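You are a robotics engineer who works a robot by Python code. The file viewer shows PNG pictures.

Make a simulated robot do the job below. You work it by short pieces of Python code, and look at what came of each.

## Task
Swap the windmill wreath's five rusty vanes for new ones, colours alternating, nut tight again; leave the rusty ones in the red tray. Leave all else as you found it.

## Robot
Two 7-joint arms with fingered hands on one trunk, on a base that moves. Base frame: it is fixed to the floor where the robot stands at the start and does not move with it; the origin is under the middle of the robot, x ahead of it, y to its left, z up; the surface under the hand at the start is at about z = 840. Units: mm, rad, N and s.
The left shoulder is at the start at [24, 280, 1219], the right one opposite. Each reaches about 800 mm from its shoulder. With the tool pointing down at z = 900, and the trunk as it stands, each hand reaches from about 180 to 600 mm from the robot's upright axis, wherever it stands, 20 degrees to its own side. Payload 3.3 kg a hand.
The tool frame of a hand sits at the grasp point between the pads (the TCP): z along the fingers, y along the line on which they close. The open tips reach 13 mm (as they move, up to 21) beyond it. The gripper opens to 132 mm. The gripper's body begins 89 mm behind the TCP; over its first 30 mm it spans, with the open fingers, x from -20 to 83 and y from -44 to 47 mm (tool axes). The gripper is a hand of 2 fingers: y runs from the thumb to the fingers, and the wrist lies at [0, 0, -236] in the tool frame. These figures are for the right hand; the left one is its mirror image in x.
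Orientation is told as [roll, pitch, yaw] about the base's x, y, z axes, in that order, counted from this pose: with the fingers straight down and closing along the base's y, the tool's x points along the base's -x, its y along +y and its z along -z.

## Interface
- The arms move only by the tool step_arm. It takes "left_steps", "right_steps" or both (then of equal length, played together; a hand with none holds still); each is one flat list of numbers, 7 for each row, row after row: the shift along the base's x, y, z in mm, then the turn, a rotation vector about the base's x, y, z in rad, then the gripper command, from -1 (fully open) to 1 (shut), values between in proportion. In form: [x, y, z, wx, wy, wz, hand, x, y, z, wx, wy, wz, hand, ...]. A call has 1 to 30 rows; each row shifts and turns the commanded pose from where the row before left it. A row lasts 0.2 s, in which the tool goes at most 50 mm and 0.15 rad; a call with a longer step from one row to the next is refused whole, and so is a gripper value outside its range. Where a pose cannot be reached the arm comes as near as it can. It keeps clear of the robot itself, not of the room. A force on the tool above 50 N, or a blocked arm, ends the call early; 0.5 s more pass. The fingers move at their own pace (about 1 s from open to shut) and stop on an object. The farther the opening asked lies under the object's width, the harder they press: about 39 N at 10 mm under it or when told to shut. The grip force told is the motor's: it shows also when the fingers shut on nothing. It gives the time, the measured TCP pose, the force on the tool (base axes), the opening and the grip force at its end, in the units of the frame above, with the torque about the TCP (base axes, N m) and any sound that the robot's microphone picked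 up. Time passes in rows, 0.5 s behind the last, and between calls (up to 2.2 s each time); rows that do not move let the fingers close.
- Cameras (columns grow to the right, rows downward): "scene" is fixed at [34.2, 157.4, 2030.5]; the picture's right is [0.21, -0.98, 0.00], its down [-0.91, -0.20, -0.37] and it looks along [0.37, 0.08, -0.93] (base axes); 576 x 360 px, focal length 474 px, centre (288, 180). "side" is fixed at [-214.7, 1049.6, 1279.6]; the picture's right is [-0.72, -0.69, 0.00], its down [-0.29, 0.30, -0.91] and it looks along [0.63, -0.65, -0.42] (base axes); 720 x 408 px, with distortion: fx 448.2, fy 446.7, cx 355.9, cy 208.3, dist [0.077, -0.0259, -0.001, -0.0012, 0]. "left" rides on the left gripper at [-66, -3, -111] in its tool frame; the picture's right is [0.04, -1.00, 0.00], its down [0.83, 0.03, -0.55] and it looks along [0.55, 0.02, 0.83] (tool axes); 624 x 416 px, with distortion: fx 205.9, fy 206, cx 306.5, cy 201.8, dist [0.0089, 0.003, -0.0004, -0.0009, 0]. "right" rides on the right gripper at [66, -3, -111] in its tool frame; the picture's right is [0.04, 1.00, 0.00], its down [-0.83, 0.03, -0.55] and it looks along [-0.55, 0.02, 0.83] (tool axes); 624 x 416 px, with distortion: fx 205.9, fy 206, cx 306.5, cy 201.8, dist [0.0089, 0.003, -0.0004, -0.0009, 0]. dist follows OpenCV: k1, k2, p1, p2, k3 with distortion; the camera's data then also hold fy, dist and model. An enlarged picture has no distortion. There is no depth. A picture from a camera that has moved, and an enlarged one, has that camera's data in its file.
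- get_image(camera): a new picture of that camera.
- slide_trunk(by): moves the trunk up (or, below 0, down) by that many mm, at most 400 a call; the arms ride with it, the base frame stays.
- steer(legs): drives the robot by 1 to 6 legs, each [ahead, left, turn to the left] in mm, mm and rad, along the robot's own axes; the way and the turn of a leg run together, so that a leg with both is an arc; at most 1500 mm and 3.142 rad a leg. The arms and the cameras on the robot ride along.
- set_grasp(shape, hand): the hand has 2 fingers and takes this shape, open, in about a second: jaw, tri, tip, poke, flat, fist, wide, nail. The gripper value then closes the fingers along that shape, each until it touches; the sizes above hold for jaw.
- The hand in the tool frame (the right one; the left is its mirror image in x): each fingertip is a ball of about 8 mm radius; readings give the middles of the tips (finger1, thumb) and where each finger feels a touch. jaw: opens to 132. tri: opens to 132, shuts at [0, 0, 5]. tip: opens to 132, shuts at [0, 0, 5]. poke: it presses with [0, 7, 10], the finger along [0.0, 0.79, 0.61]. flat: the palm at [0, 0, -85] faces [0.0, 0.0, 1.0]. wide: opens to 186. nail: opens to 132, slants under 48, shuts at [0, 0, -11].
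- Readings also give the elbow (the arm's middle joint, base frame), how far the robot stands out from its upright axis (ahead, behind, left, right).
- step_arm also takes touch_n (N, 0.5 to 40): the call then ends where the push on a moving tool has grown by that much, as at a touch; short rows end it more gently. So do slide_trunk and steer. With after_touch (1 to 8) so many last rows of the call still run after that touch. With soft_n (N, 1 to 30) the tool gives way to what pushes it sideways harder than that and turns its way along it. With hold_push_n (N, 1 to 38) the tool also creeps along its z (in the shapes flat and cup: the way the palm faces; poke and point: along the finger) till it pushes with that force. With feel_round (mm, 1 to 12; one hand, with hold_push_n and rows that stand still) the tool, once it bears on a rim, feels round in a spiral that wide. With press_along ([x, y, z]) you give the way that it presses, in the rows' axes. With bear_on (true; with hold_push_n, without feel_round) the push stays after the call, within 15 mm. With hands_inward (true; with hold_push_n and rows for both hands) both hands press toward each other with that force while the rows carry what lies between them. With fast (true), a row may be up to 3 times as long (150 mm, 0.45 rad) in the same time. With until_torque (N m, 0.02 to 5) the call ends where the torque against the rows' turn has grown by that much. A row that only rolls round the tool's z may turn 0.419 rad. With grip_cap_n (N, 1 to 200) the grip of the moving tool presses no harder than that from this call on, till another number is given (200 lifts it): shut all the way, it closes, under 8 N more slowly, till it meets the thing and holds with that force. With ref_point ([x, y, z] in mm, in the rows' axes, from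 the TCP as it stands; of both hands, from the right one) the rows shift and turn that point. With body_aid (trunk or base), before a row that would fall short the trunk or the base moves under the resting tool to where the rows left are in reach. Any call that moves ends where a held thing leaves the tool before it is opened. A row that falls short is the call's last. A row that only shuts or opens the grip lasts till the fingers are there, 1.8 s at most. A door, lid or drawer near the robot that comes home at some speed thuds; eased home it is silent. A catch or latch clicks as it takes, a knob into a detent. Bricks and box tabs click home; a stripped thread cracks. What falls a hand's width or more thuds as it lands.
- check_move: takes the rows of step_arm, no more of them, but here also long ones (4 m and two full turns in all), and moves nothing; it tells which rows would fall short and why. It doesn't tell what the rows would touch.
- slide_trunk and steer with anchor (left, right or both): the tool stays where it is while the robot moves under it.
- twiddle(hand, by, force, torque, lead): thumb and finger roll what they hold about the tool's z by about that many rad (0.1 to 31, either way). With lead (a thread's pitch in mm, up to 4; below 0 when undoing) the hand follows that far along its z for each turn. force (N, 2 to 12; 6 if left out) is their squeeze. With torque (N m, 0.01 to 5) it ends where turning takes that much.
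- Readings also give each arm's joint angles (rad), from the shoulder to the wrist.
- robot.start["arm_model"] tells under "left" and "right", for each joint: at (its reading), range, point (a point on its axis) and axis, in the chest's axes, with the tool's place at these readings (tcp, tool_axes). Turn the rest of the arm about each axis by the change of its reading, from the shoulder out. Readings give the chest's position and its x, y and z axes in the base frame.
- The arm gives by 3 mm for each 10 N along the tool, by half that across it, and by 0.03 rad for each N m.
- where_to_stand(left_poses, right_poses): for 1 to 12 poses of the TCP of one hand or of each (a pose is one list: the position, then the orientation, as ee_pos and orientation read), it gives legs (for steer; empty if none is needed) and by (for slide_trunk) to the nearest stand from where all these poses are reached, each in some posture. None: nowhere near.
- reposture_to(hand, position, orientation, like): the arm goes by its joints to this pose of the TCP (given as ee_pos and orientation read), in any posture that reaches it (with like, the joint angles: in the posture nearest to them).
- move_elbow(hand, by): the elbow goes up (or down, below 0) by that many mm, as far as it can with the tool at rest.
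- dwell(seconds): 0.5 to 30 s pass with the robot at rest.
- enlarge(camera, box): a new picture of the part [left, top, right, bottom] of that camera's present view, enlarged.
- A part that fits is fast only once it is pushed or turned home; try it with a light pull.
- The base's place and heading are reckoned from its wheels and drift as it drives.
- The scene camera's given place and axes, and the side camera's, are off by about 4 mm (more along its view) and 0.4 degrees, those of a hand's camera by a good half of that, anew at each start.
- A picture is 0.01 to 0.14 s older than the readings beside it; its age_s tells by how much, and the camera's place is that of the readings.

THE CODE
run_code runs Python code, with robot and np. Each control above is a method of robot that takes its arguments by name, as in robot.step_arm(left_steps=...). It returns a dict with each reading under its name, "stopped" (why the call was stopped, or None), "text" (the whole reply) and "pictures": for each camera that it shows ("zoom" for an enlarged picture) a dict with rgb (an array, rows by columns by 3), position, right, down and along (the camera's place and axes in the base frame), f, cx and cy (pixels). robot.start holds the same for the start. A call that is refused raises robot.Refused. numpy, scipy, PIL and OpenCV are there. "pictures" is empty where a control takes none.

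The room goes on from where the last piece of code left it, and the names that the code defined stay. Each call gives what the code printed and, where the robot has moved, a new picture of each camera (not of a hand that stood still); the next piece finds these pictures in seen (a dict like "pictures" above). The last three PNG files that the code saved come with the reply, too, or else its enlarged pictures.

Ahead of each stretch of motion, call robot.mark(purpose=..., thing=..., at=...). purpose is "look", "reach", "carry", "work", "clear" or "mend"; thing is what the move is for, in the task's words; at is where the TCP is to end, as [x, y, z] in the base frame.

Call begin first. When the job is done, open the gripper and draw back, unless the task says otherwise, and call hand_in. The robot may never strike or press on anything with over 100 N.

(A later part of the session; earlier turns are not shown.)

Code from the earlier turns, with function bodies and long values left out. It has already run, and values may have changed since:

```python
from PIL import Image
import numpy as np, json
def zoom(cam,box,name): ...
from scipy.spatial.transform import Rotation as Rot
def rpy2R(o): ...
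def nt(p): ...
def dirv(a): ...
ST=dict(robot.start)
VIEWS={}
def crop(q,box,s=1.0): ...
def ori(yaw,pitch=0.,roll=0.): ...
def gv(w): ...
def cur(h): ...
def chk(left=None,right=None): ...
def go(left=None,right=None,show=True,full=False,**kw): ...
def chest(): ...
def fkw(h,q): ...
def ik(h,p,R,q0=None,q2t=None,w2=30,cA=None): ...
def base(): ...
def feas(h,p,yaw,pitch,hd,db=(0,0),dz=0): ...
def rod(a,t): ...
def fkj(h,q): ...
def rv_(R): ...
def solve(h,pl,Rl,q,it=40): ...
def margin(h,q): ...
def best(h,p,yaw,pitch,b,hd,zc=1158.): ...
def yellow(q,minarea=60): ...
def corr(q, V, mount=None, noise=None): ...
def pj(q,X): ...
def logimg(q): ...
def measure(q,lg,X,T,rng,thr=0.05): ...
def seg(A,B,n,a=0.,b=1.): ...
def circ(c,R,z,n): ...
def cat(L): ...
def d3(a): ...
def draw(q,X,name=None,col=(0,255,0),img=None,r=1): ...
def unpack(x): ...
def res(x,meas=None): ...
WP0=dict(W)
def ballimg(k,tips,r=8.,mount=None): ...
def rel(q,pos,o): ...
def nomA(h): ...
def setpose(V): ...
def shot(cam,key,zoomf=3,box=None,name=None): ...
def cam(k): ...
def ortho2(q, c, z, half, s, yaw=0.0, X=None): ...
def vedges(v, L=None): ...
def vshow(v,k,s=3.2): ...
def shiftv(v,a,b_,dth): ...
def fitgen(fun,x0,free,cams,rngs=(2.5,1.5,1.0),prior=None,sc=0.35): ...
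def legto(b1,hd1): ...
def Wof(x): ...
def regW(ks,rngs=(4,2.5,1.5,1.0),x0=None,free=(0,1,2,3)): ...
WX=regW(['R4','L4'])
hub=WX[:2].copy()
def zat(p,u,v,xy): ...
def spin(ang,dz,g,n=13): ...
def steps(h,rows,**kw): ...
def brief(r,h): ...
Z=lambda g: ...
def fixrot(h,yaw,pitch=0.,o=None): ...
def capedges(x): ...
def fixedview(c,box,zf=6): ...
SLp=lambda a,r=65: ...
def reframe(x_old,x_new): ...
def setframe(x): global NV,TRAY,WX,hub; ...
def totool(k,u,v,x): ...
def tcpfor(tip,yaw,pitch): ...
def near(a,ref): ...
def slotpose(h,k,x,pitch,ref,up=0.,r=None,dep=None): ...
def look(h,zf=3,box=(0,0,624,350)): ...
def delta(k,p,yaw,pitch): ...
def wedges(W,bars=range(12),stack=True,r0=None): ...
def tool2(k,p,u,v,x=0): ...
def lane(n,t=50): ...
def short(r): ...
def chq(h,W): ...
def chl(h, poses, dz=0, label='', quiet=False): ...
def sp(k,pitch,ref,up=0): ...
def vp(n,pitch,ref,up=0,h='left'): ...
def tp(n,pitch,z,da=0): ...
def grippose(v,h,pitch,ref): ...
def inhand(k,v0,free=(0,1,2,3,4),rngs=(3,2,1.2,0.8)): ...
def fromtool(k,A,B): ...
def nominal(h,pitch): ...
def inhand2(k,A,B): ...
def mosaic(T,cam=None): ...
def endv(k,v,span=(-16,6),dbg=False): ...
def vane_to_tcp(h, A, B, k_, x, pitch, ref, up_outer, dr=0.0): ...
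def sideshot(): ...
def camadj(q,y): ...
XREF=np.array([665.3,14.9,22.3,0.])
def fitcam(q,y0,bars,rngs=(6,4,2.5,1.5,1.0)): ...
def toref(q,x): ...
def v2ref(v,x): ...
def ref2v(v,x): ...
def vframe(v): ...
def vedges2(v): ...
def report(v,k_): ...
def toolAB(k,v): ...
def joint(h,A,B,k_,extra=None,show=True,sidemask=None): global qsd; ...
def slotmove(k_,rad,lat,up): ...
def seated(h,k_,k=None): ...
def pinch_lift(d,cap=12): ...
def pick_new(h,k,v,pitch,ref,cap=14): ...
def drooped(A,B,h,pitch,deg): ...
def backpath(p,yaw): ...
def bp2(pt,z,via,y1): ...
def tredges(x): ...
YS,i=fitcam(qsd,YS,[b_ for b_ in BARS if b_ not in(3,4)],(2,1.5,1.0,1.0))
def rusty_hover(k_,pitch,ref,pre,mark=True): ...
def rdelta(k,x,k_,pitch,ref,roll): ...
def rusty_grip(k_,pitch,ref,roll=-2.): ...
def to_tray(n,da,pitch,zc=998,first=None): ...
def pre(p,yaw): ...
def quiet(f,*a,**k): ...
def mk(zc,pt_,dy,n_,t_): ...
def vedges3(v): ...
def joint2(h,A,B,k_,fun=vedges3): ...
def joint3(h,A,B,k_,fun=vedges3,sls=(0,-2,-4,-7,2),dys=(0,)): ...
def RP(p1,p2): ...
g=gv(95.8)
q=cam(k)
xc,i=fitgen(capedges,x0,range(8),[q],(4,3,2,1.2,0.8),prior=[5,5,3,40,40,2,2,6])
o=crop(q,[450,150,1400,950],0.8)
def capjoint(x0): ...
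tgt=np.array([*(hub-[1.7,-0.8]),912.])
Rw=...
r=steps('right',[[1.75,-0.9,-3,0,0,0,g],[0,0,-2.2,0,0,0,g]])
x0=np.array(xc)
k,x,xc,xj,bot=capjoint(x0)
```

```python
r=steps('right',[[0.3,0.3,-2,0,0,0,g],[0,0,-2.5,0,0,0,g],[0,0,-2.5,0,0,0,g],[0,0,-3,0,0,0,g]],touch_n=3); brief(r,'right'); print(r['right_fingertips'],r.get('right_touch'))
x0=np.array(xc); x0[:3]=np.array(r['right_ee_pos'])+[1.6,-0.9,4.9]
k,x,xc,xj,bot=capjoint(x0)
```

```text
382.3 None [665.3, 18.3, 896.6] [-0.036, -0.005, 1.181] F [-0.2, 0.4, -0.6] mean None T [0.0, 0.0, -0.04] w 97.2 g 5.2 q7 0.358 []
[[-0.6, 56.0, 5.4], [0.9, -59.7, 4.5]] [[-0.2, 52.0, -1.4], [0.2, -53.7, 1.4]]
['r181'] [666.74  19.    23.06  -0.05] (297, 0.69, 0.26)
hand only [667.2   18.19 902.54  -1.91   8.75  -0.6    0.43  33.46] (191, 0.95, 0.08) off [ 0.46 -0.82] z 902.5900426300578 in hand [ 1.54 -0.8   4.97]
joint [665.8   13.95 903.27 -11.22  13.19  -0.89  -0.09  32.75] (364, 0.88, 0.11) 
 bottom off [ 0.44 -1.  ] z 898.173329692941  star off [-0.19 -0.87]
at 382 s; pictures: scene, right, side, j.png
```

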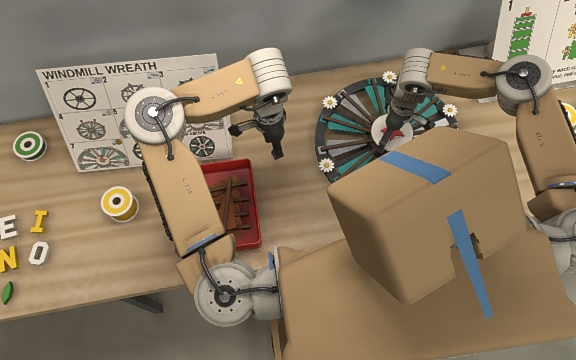

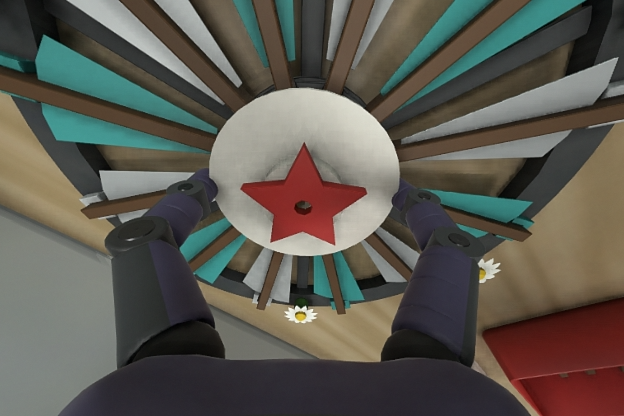

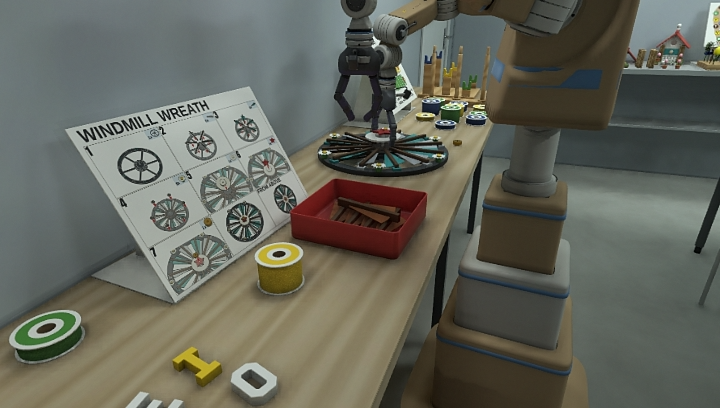

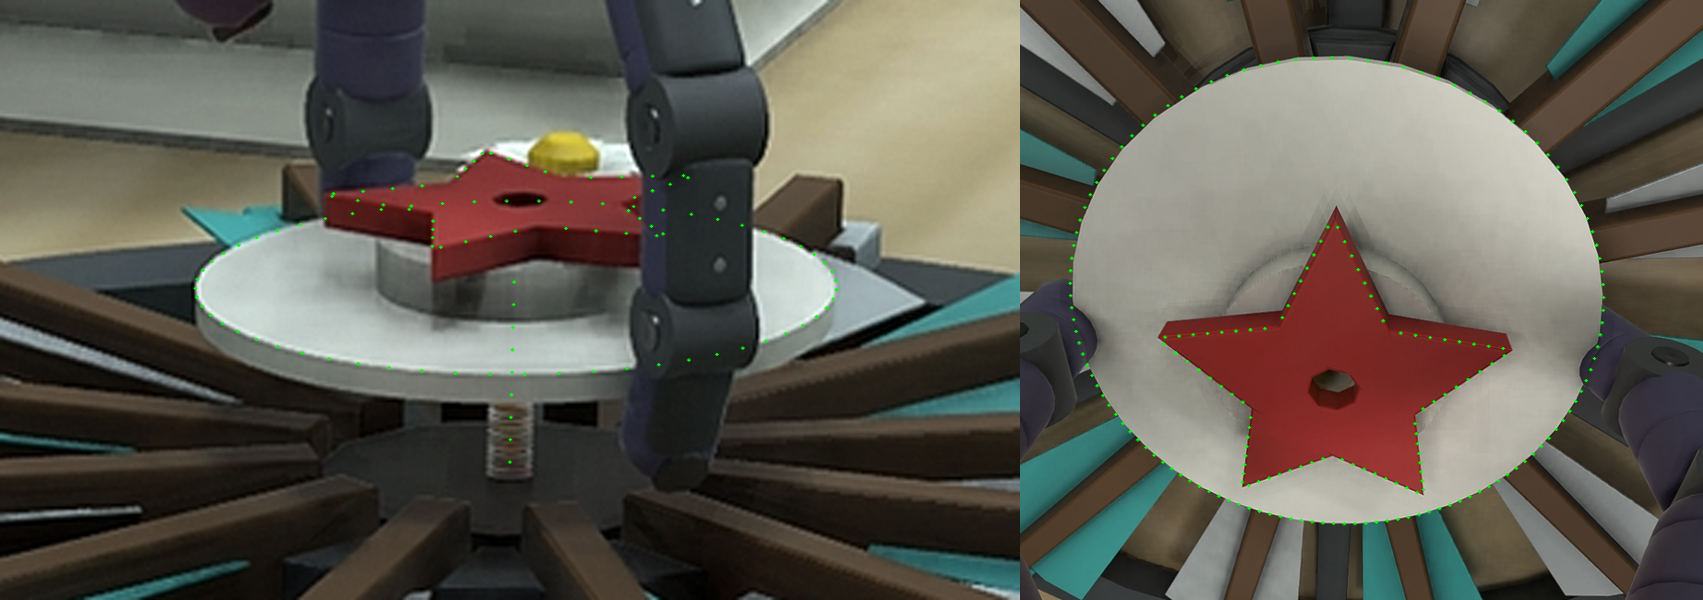

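```python
r=steps('right',[[-0.2,0.8,-2,0,0,0,g],[0,0,-3,0,0,0,g],[0,0,-3,0,0,0,g],[0,0,-3,0,0,0,g],[0,0,-3,0,0,0,g],[0,0,-2.5,0,0,0,g],[0,0,-2,0,0,0,g],[0,0,-1.5,0,0,0,g],[0,0,-1.5,0,0,0,g]],touch_n=3); brief(r,'right'); print(r['right_fingertips'],r.get('right_touch'))
x0=np.array(xc); x0[:3]=np.array(r['right_ee_pos'])+[1.6,-0.9,4.9]
k,x,xc,xj,bot=capjoint(x0)
```

```text
384.7 stopped in row 9 (right hand): the force on the tool changed by as much as was asked; the commanded pose now lies on the row's line, as far along as the tool got [665.4, 19.9, 878.6] [-0.036, -0.004, 1.183] F [0.2, 0.0, 1.6] mean None T [0.07, 0.09, -0.02] w 98.8 g 5.8 q7 0.335 []
[[-0.6, 56.0, 5.4], [0.9, -59.7, 4.5]] [[0.2, 53.5, 3.0], [-0.1, -53.9, 0.8]]
['r182'] [666.41  20.45  22.94   0.52] (286, 0.72, 0.22)
hand only [666.84  20.81 884.88   7.96   5.15  -0.03   0.23  33.34] (192, 0.95, 0.07) off [0.43 0.36] z 884.356867209362 in hand [ 1.58 -0.88  4.76]
joint [665.62  15.26 884.75   0.67   4.7   -0.09  -0.24  32.66] (366, 0.91, 0.1) 
 bottom off [0.29 0.36] z 879.6451780143448  star off [0.3  0.11]
at 385 s; pictures: scene, right, side, j.png
```

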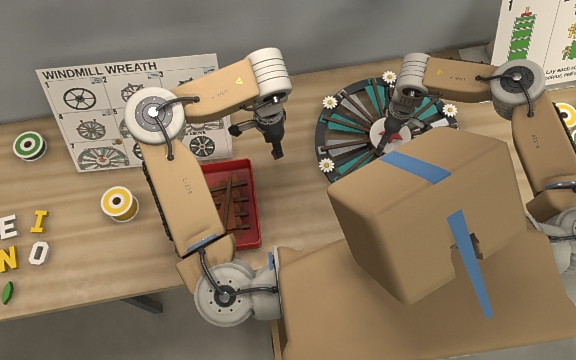

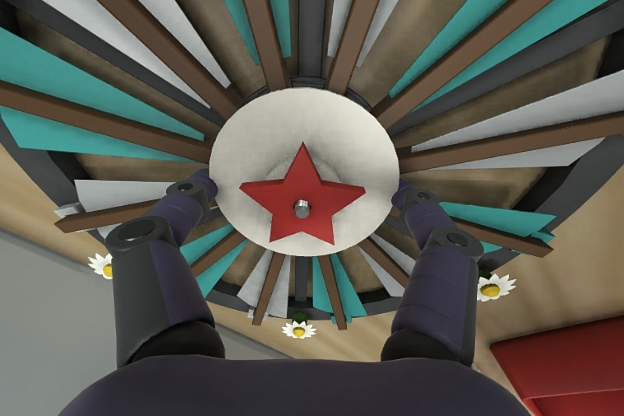

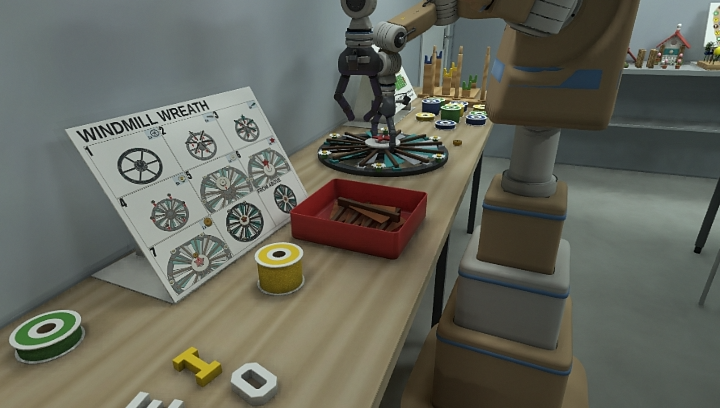

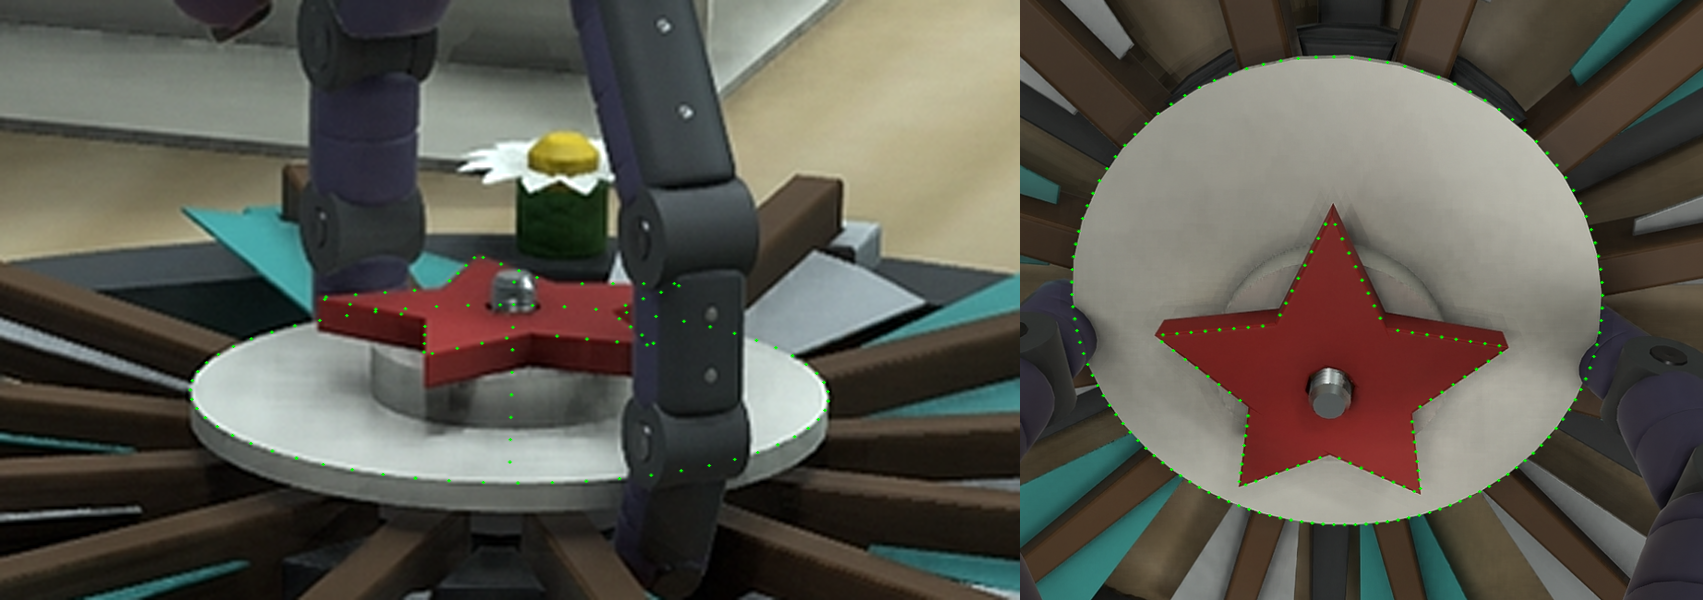

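```python
c=cur('right'); robot.mark(purpose='clear',thing='cap with star',at=[c[0],c[1],925])
rv=fixrot('right',68,0)
r=steps('right',[[0,0,0,0,0,0,gv(104)],[0,0,0,*(rv*.5),gv(110)],[0,0,0,*(rv*.5),gv(118)],[0,0,0,0,0,0,gv(126)]],grip_cap_n=12); brief(r,'right'); print(r['right_fingertips'],r.get('right_touch'))
x0=np.array(xc); x0[2]-=4.3
k,x,xc,xj,bot=capjoint(x0)
```

```text
386.4 None [665.6, 20.2, 878.2] [-0.005, 0.008, 1.191] F [-0.1, -0.2, -0.3] mean None T [0.02, -0.01, 0.03] w 125.2 g 0.0 q7 0.293 []
[[-0.4, 70.6, 5.1], [-0.2, -71.5, 4.2]] None
['r183'] [665.97  18.19  22.99   1.44] (289, 0.66, 0.24)
hand only [667.11  18.06 881.26   5.29   0.75  -0.26   0.28  33.22] (190, 0.98, 0.05) off [ 1.14 -0.13] z 879.8142118155453 in hand [ 2.02 -1.61  0.71]
joint [666.21  14.66 880.35  -1.78  -0.69  -0.28  -0.19  32.38] (371, 0.89, 0.11) 
 bottom off [ 0.92 -0.25] z 875.2506560457872  star off [ 0.62 -0.41]
at 386 s; pictures: scene, right, side, j.png
```

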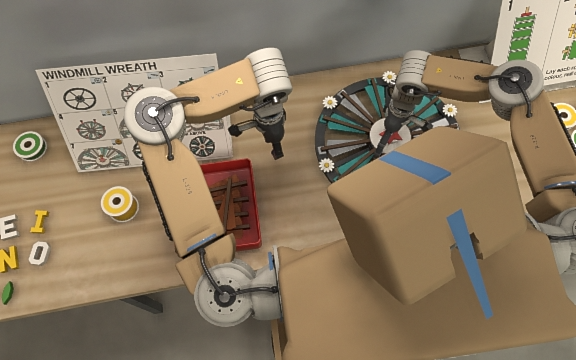

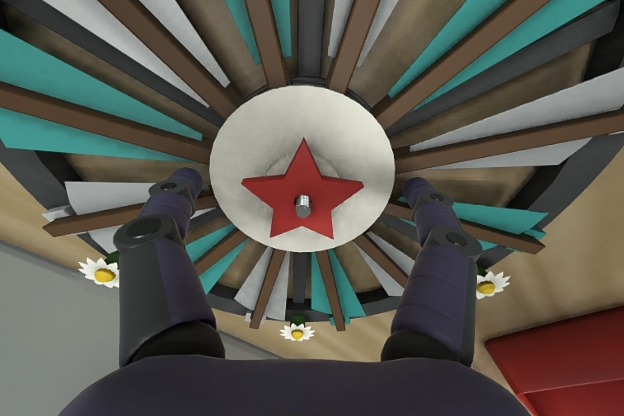

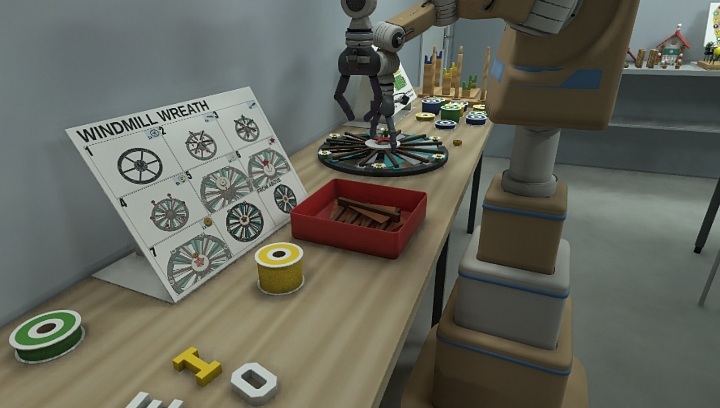

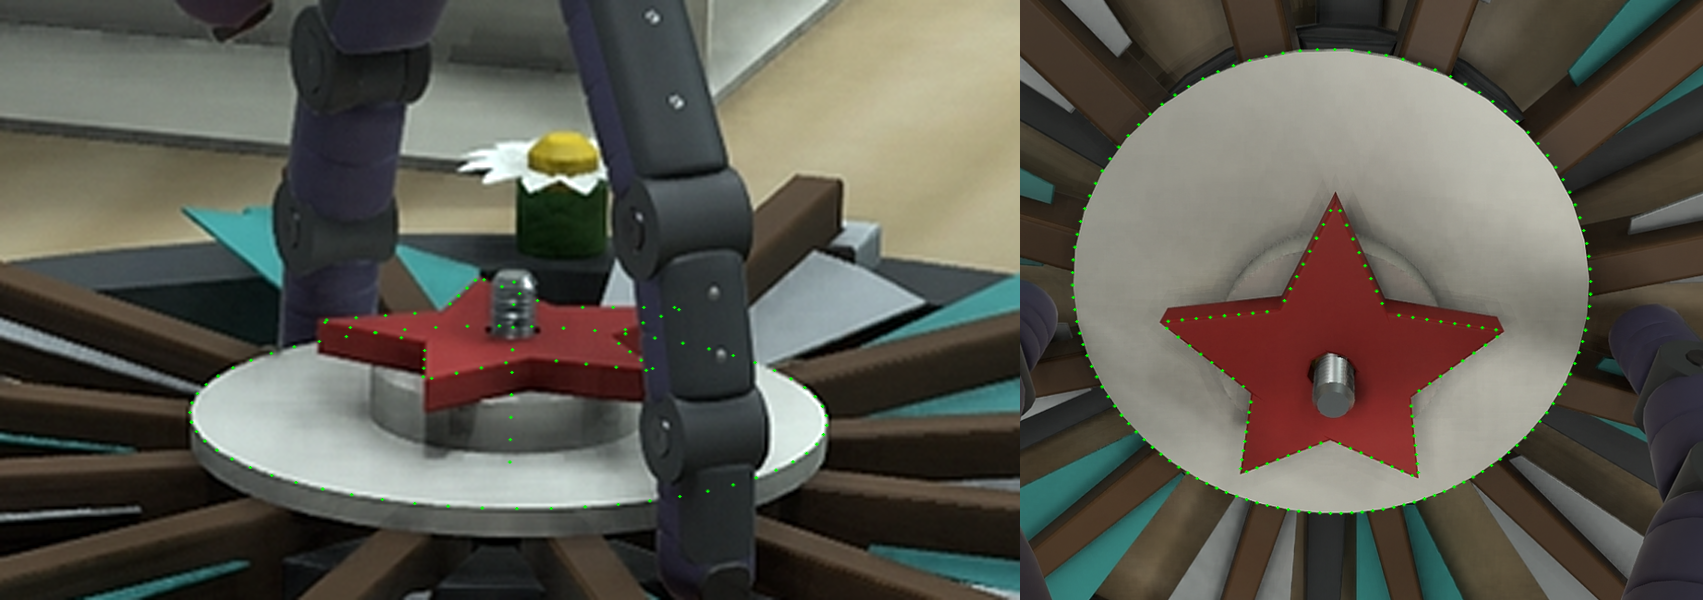

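```python
STACK=False
NUT=np.array([553.8,-229.3]); rimp=hub+191*dirv(WX[2]+75)
Rw=[dict(d=[0,0,16],v=16),dict(d=[-3,-6,30],v=32),dict(p=[*(NUT+[18,40]),920],yaw=146,pitch=0,g=gv(46),v=46,w=.148),dict(p=[*NUT,888],yaw=158,v=36,w=.148),dict(p=[*NUT,876],v=12)]
Lw=[dict(p=[*(rimp+[-25,18]),930],yaw=120,pitch=23,g=1,v=22),dict(p=[*rimp,893],v=16),dict(p=[*rimp,882],v=8)]
if chq('right',Rw+[dict(p=[*NUT,854])]) and chq('left',Lw+[dict(d=[0,0,-16])]):
    r=go(right=Rw[:2],show=False)
    robot.mark(purpose='reach',thing='nut',at=[*NUT,856.5])
    r=go(right=Rw[2:],left=Lw); print(r['right_fingertips'],r['right_joint angles'])
    def nutedges(x): 
        X,T=circ(np.zeros(3),WP0['Rn'],0,60); Rm=Rot.from_rotvec([x[3]*1e-3,x[4]*1e-3,0]).as_matrix(); return X@Rm.T+np.array(x[:3]),T@Rm.T
    k=look('right'); q=cam(k)
    xn,i=fitgen(nutedges,[*NUT,856,0,0],(0,1),[q],(4,3,2,1.2),prior=[5,5]); print(xn,i)
    xn2,i=fitgen(nutedges,xn,(0,1,2),[q],(1.5,1.0,0.7),prior=[5,5,3]); print(xn2,i)
    u=pj(q,np.array([xn[:3]]))[0][0].astype(int); o=crop(q,[u[0]-130,u[1]-130,u[0]+130,u[1]+130],3); draw(o,nutedges(xn2)[0],'t.png')
```

```text
16 every row is in reach
16 every row is in reach
t 391.4 stopped: None
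  left [639.4, 206.6, 882.0] [-0.005, 0.4, 2.095] F [-0.2, 0.3, 0.1] T [-0.03, -0.01, 0.0] w 0.1 g 13.6
  right [553.9, -230.8, 875.7] [0.002, -0.002, 2.754] F [-0.5, 0.0, 0.6] T [0.0, -0.02, 0.0] w 46.8 g 0.1
[[-0.1, 30.5, 4.4], [0.3, -31.8, 3.7]] [1.644, 1.014, -2.159, 2.264, -1.126, -0.302, -1.225]
[ 553.73 -228.19  856.      0.      0.  ] (60, 0.9, 0.14)
[ 553.67 -228.17  855.88    0.      0.  ] (60, 0.9, 0.14)
at 391 s; pictures: scene, right, left, side, t.png
```

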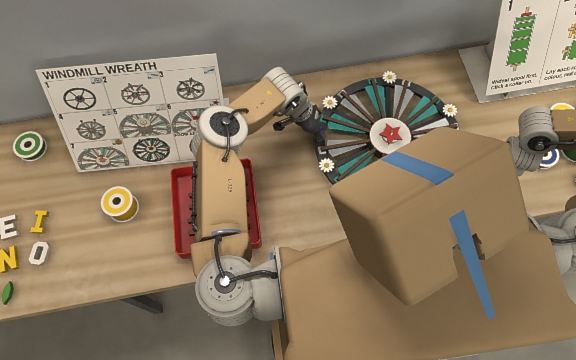

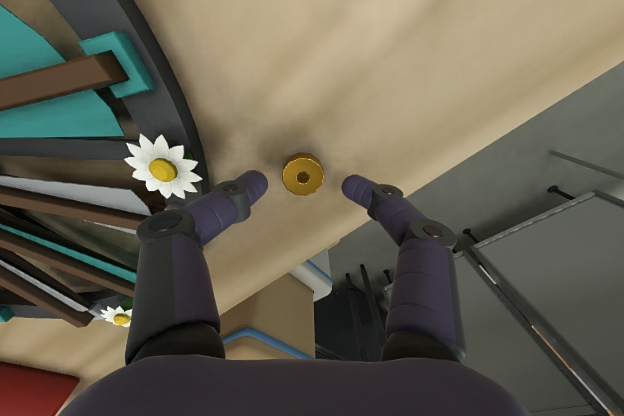

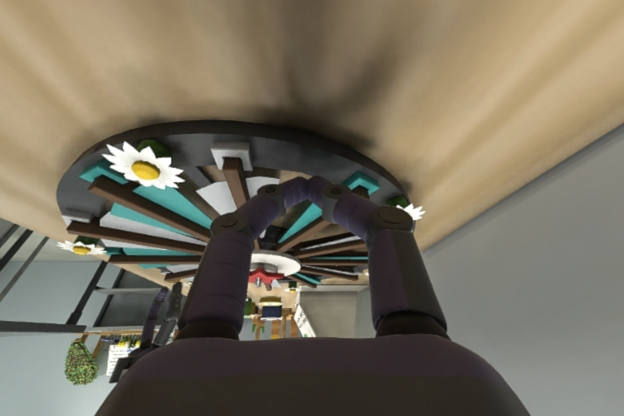

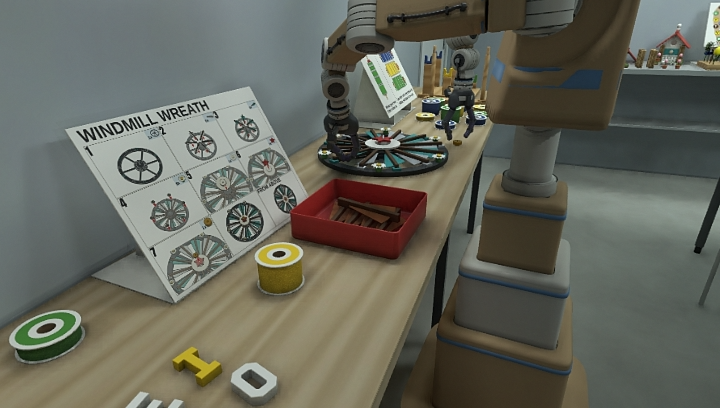

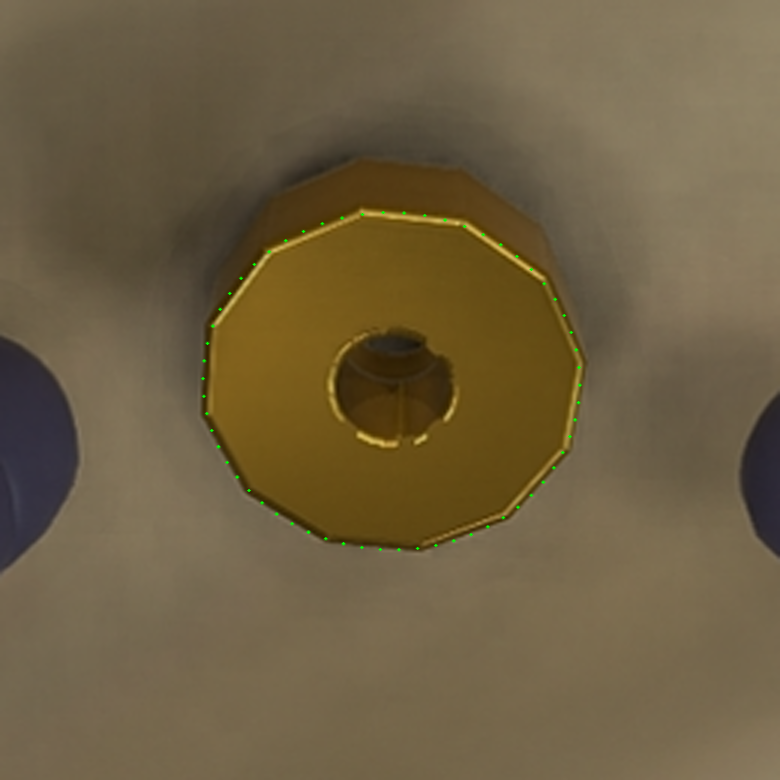

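```python
d,rv=delta(k,[xn2[0],xn2[1],856.3],156,0); d=d+0.8*d3(248); print(d,rv*1000); g=gv(38)
r=steps('right',[[d[0]*.8,d[1]*.8,d[2]*0.4,*rv,gv(44)],[d[0]*.2,d[1]*.2,d[2]*0.35,0,0,0,gv(40)],[0,0,d[2]*0.25,0,0,0,g],Z(g),Z(1),Z(1),Z(1)],grip_cap_n=12); brief(r,'right'); print(r['right_fingertips'],r.get('right_touch'))
robot.mark(purpose='carry',thing='nut',at=[*hub,916])
r=steps('right',[[0,0,4,0,0,0,1],[0,0,12,0,0,0,1],[2,4,18,0,0,0.05,1]]); brief(r,'right'); print(r['right_fingertips'],r.get('right_touch'))
k=look('right'); q=cam(k); V=VIEWS[k]
xn,i=fitgen(nutedges,[*(V['pos']-[0,0,0.3]),0,0],(0,1),[q],(4,3,2,1.2),prior=[5,5]); xn2,i=fitgen(nutedges,xn,(0,1,2),[q],(1.5,1.0,0.7),prior=[5,5,3]); print(xn2,i,'in hand',rpy2R(V['ori']).T@(xn2[:3]-V['pos']))
u=pj(q,np.array([xn[:3]]))[0][0].astype(int); o=crop(q,[u[0]-180,u[1]-130,u[0]+180,u[1]+130],2.4); draw(o,nutedges(xn2)[0],'t.png')
z=zoom('side',[430,105,490,150],'z1.png')
```

```text
[ -1.39   2.29 -18.79] [  0.45  -4.72 -30.9 ]
393.9 None [552.4, -227.4, 855.8] [-0.002, 0.002, 2.728] F [-0.3, 0.2, 0.4] mean [-0.02, 0.04, 0.12] T [0.0, 0.0, 0.01] w 25.2 g 12.0 q7 -1.225 []
[[0.7, 19.8, 4.5], [0.8, -19.1, 3.5]] [[0.5, 14.8, 5.2], [-0.4, -13.0, 3.7]]
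394.9 None [553.7, -224.1, 890.7] [-0.005, 0.0, 2.77] F [0.3, -0.2, 0.3] mean None T [0.03, 0.01, 0.0] w 25.2 g 11.8 q7 -1.19 []
[[0.7, 19.8, 4.5], [0.8, -19.1, 3.5]] [[0.9, 14.8, 5.6], [-0.6, -12.0, 3.8]]
[ 556.08 -226.38  890.68    0.      0.  ] (50, 0.98, 0.11) in hand [ 1.65  0.2  -0.65]
at 395 s; pictures: scene, right, side, t.png, z1.png
```

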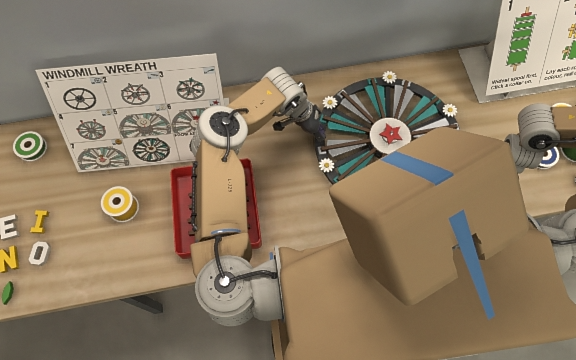

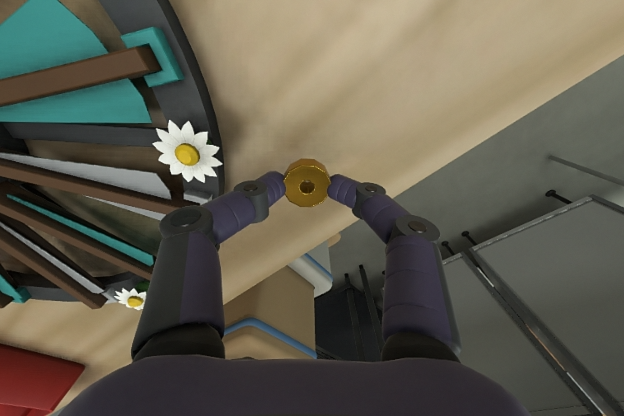

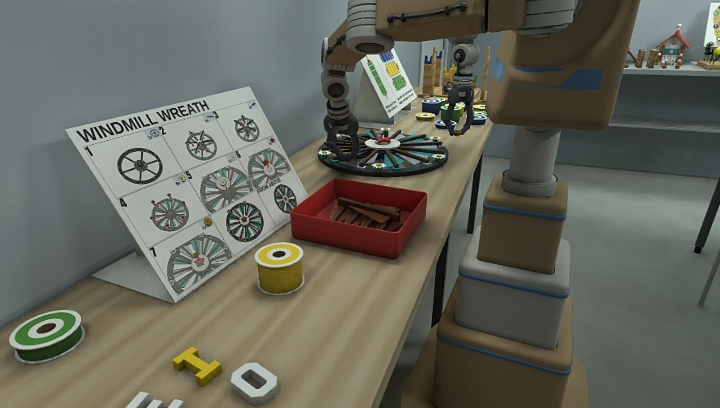

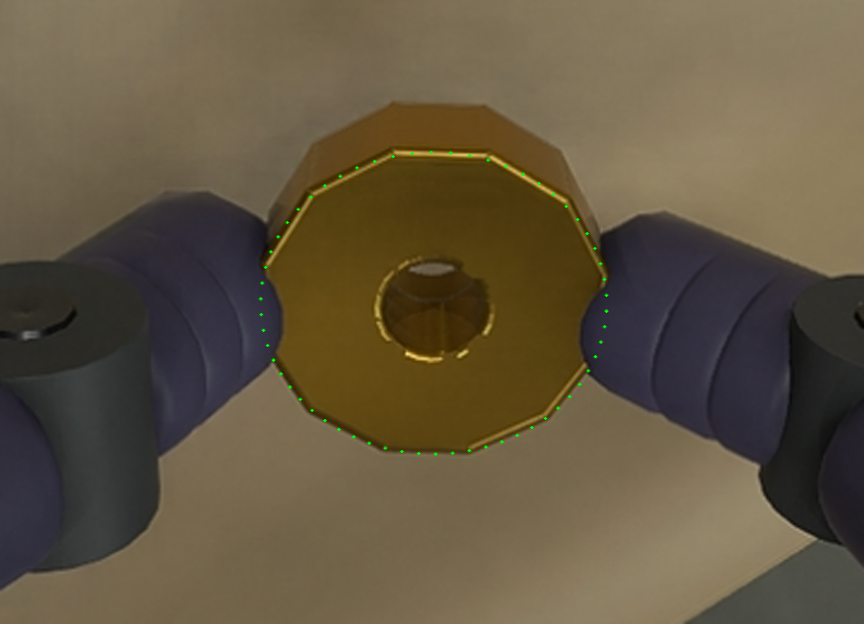

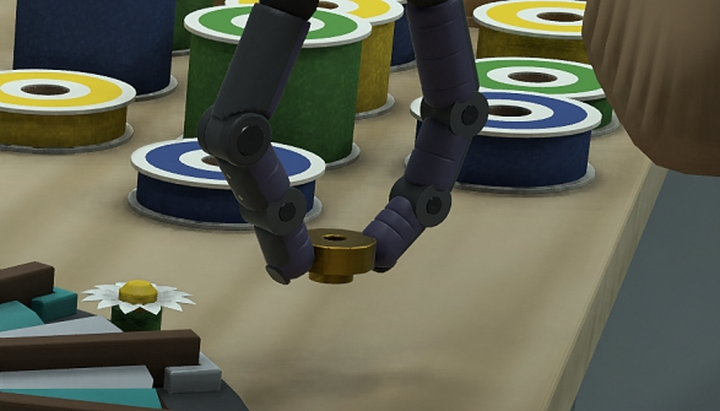

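```python
STACK=False
def nutjoint(x0,show=True):
    k=look('right'); q=cam(k); x=regW([k],(3,2,1.2,1)); qh=toref(q,x); qsr=camadj(sideshot(),YS); V=VIEWS[k]
    xn,i=fitgen(nutedges,[*(V['pos']+rpy2R(V['ori'])@np.array(x0)),0,0],(0,1),[q],(3,2,1.2),prior=[5,5]); xn,i=fitgen(nutedges,xn,(0,1,2),[q],(1.5,1.0,0.7),prior=[5,5,3])
    ih=rpy2R(V['ori']).T@(xn[:3]-V['pos']); print('hand only',xn[:3],i,'off',xn[:2]-x[:2],'z',xn[2]-x[3],'in hand',ih)
    dR=rod(np.array([0,0,1.]),np.radians(XREF[2]-x[2])); xr_=np.array(xn); xr_[:3]=np.array([*XREF[:2],0])+dR@(xn[:3]-[x[0],x[1],x[3]])
    xj,i=fitgen(nutedges,xr_,range(5),[qh,qsr],(2,1.4,1.0,0.7),prior=[5,5,3,60,60]); print('joint',xj,i,'off',xj[:2]-XREF[:2])
    u=pj(qsr,np.array([[*XREF[:2],908.]]))[0][0]; l,t=int(u[0]-80),max(0,int(u[1]-70)); o=crop(qsr,[l,t,l+160,t+120],5.0)
    im1=draw(o,np.vstack([nutedges(xj)[0][::2],[[*XREF[:2],z_] for z_ in range(896,926,3)]])); u=pj(qh,np.array([xj[:3]]))[0][0].astype(int); o2=crop(qh,[u[0]-170,u[1]-150,u[0]+170,u[1]+150],2.0); im2=draw(o2,nutedges(xj)[0])
    H=max(im1.shape[0],im2.shape[0]); Image.fromarray(np.hstack([np.pad(im,((0,H-im.shape[0]),(0,0),(0,0))) for im in(im1,im2)])).save('j.png')
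    return k,x,xn,xj,ih
ih=np.array([1.65,0.2,-0.65]); tgt=np.array([*hub,925.5])-ori(250)@ih
Rw=[dict(p=[575,-180,928],yaw=178,pitch=0,v=32,w=.148),dict(p=[*(tgt[:2]-[7,16]),936],yaw=243,v=32,w=.148),dict(p=tgt+[0,0,5],yaw=250,v=20),dict(p=tgt,v=6)]
if chq('right',Rw+[dict(d=[0,0,-12])]):
    r=go(right=Rw); print(r['right_fingertips'],r.get('right_touch'),r['right_joint angles'],ST["right joints allow a turn about the tool's z of"])
    k,x,xn,xj,ih=nutjoint(ih)
```

```text
14 every row is in reach
t 398.6 stopped: None
  left [638.9, 206.9, 881.6] [-0.005, 0.4, 2.095] F [0.6, -0.1, 0.1] T [-0.01, 0.01, -0.01] w 0.1 g 14.2
  right [665.9, 18.6, 925.6] [0.007, -0.001, -1.915] F [0.4, -0.3, -0.1] T [0.0, -0.03, 0.0] w 25.2 g 11.6
[[0.7, 19.8, 4.5], [0.8, -19.1, 3.5]] [[1.2, 15.1, 5.2], [-1.2, -13.0, 3.5]] [1.752, 0.129, -2.117, 1.347, -1.091, 0.269, -2.768] [5.934, -0.524]
['r186'] [664.35  19.52  23.06   1.29] (351, 0.7, 0.22)
hand only [666.53  19.27 925.55] (51, 0.96, 0.14) off [ 2.18 -0.25] z 924.2678072556901 in hand [ 1.4  -0.19  0.22]
joint [667.62  14.8  924.78 -18.38 -11.25] (99, 0.86, 0.13) off [ 2.32 -0.1 ]
at 399 s; pictures: scene, right, side, j.png
```

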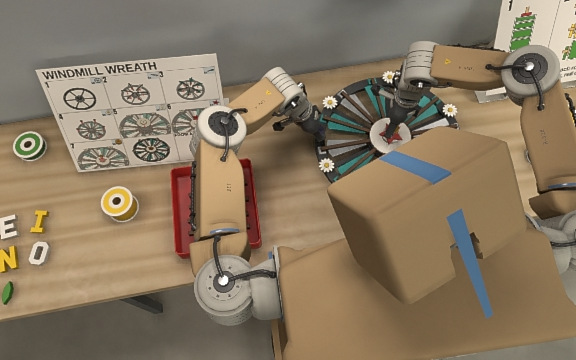

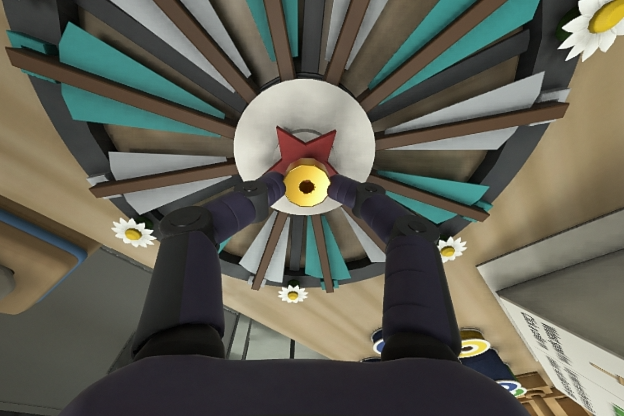

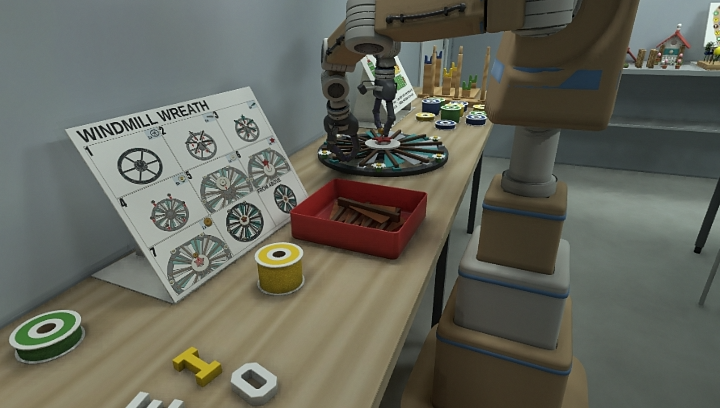

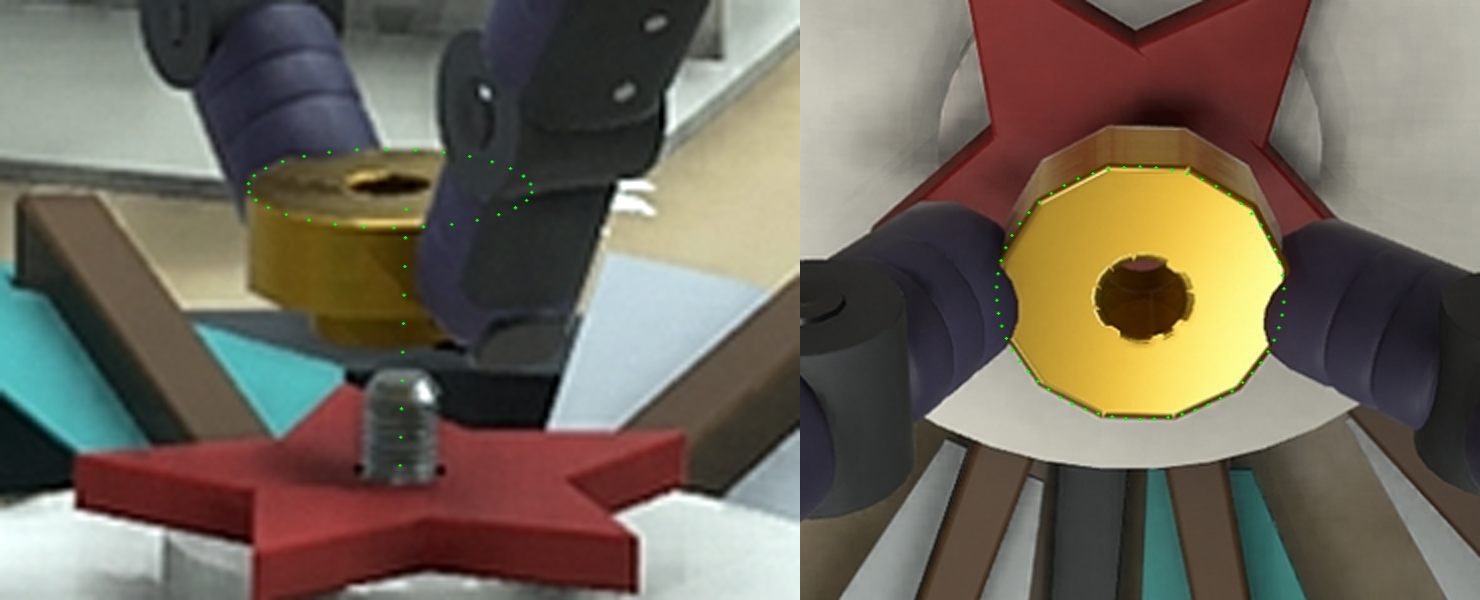

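```python
r=steps('right',[[-2.25,0.15,-1.5,0,0,0,1],[0,0,-1.3,0,0,0,1]]); brief(r,'right')
k,x,xn,xj,ih=nutjoint(ih)
```

```text
399.2 None [663.1, 17.3, 920.4] [0.007, -0.001, -1.915] F [-0.2, -0.5, -0.5] mean None T [0.01, -0.01, 0.02] w 25.2 g 11.7 q7 -2.758 []
['r187'] [666.1   18.77  23.    -0.47] (344, 0.72, 0.21)
hand only [665.38  17.82 921.39] (51, 0.98, 0.14) off [-0.71 -0.95] z 921.8584066739216 in hand [ 1.38 -0.19  0.26]
joint [664.77  14.37 922.73 -17.28  -6.31] (99, 0.81, 0.18) off [-0.53 -0.53]
at 399 s; pictures: scene, right, side, j.png
```

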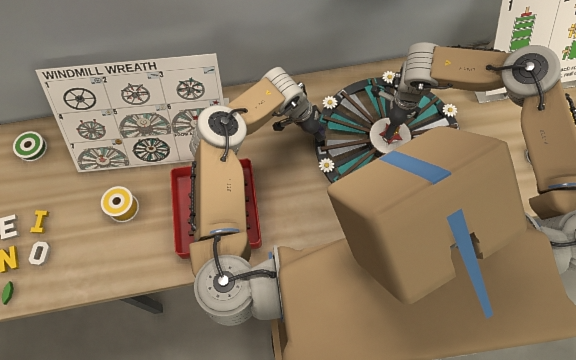

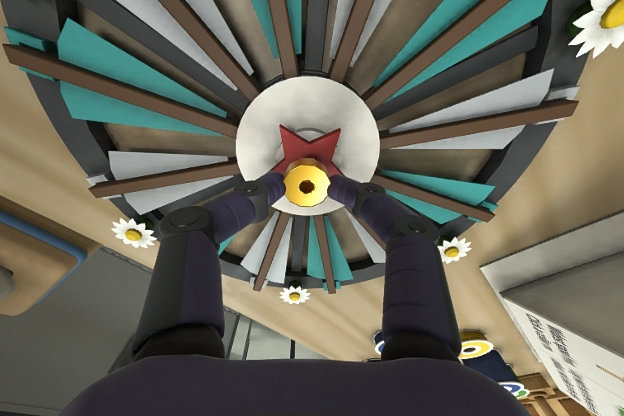

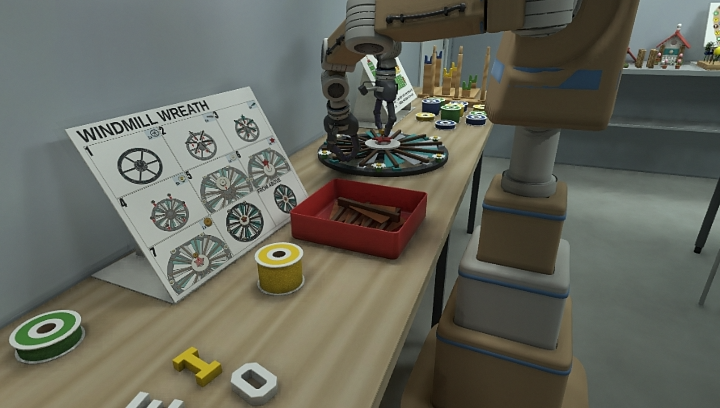

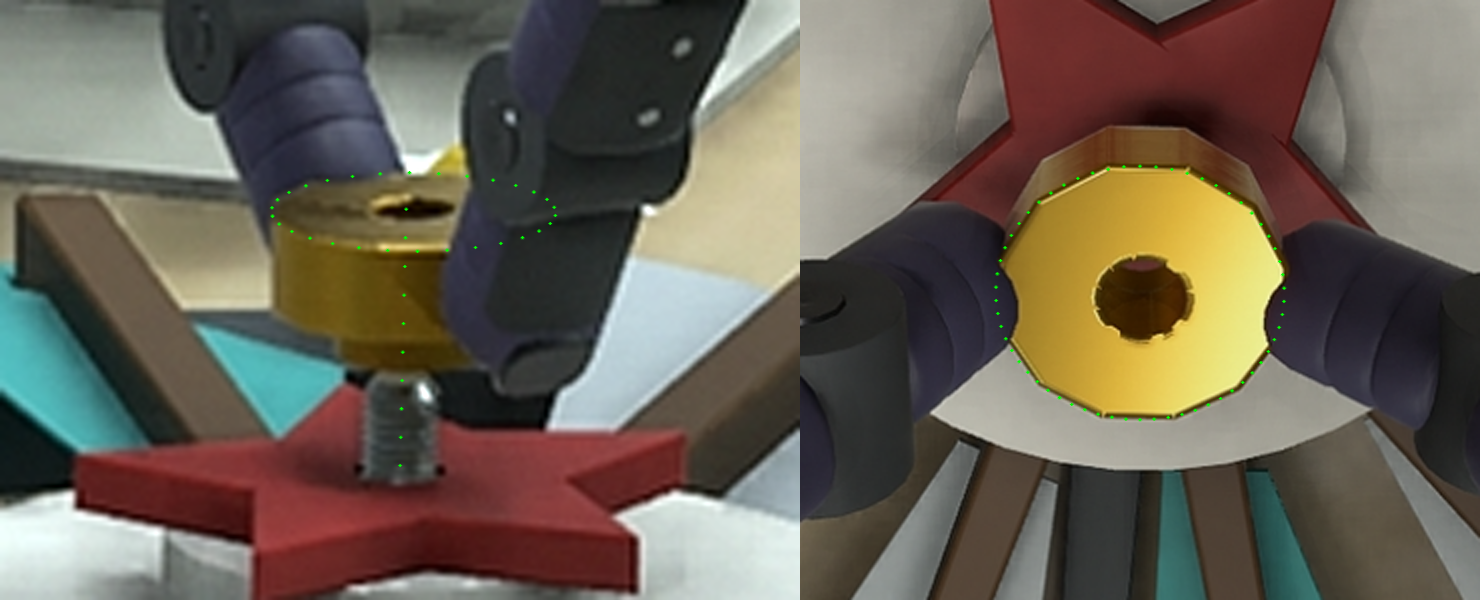

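```python
r=steps('right',[[0.55,0.6,-1.2,0,0,0,1],[0,0,-1.5,0,0,0,1],[0,0,-1.5,0,0,0,1],[0,0,-1.5,0,0,0,1],[0,0,-1.2,0,0,0,1],[0,0,-1.2,0,0,0,1],[0,0,-1.0,0,0,0,1]],touch_n=3); brief(r,'right'); print(r['right_fingertips'],r.get('right_touch'))
k,x,xn,xj,ih=nutjoint(ih)
```

```text
400.9 None [663.1, 18.6, 914.2] [0.008, 0.0, -1.915] F [0.6, 0.0, 1.1] mean None T [0.03, 0.0, -0.02] w 25.3 g 11.8 q7 -2.763 []
[[0.7, 19.8, 4.5], [0.8, -19.1, 3.5]] [[1.1, 15.4, 4.7], [-1.0, -13.4, 4.2]]
['r188'] [666.32  19.    23.02  -0.24] (318, 0.72, 0.23)
hand only [665.16  18.34 912.92] (51, 0.98, 0.13) off [-1.16 -0.66] z 913.1575442640391 in hand [ 0.83 -0.2   1.38]
joint [664.4   14.42 913.52  55.29  81.82] (105, 0.69, 0.25) off [-0.9  -0.48]
at 401 s; pictures: scene, right, side, j.png
```

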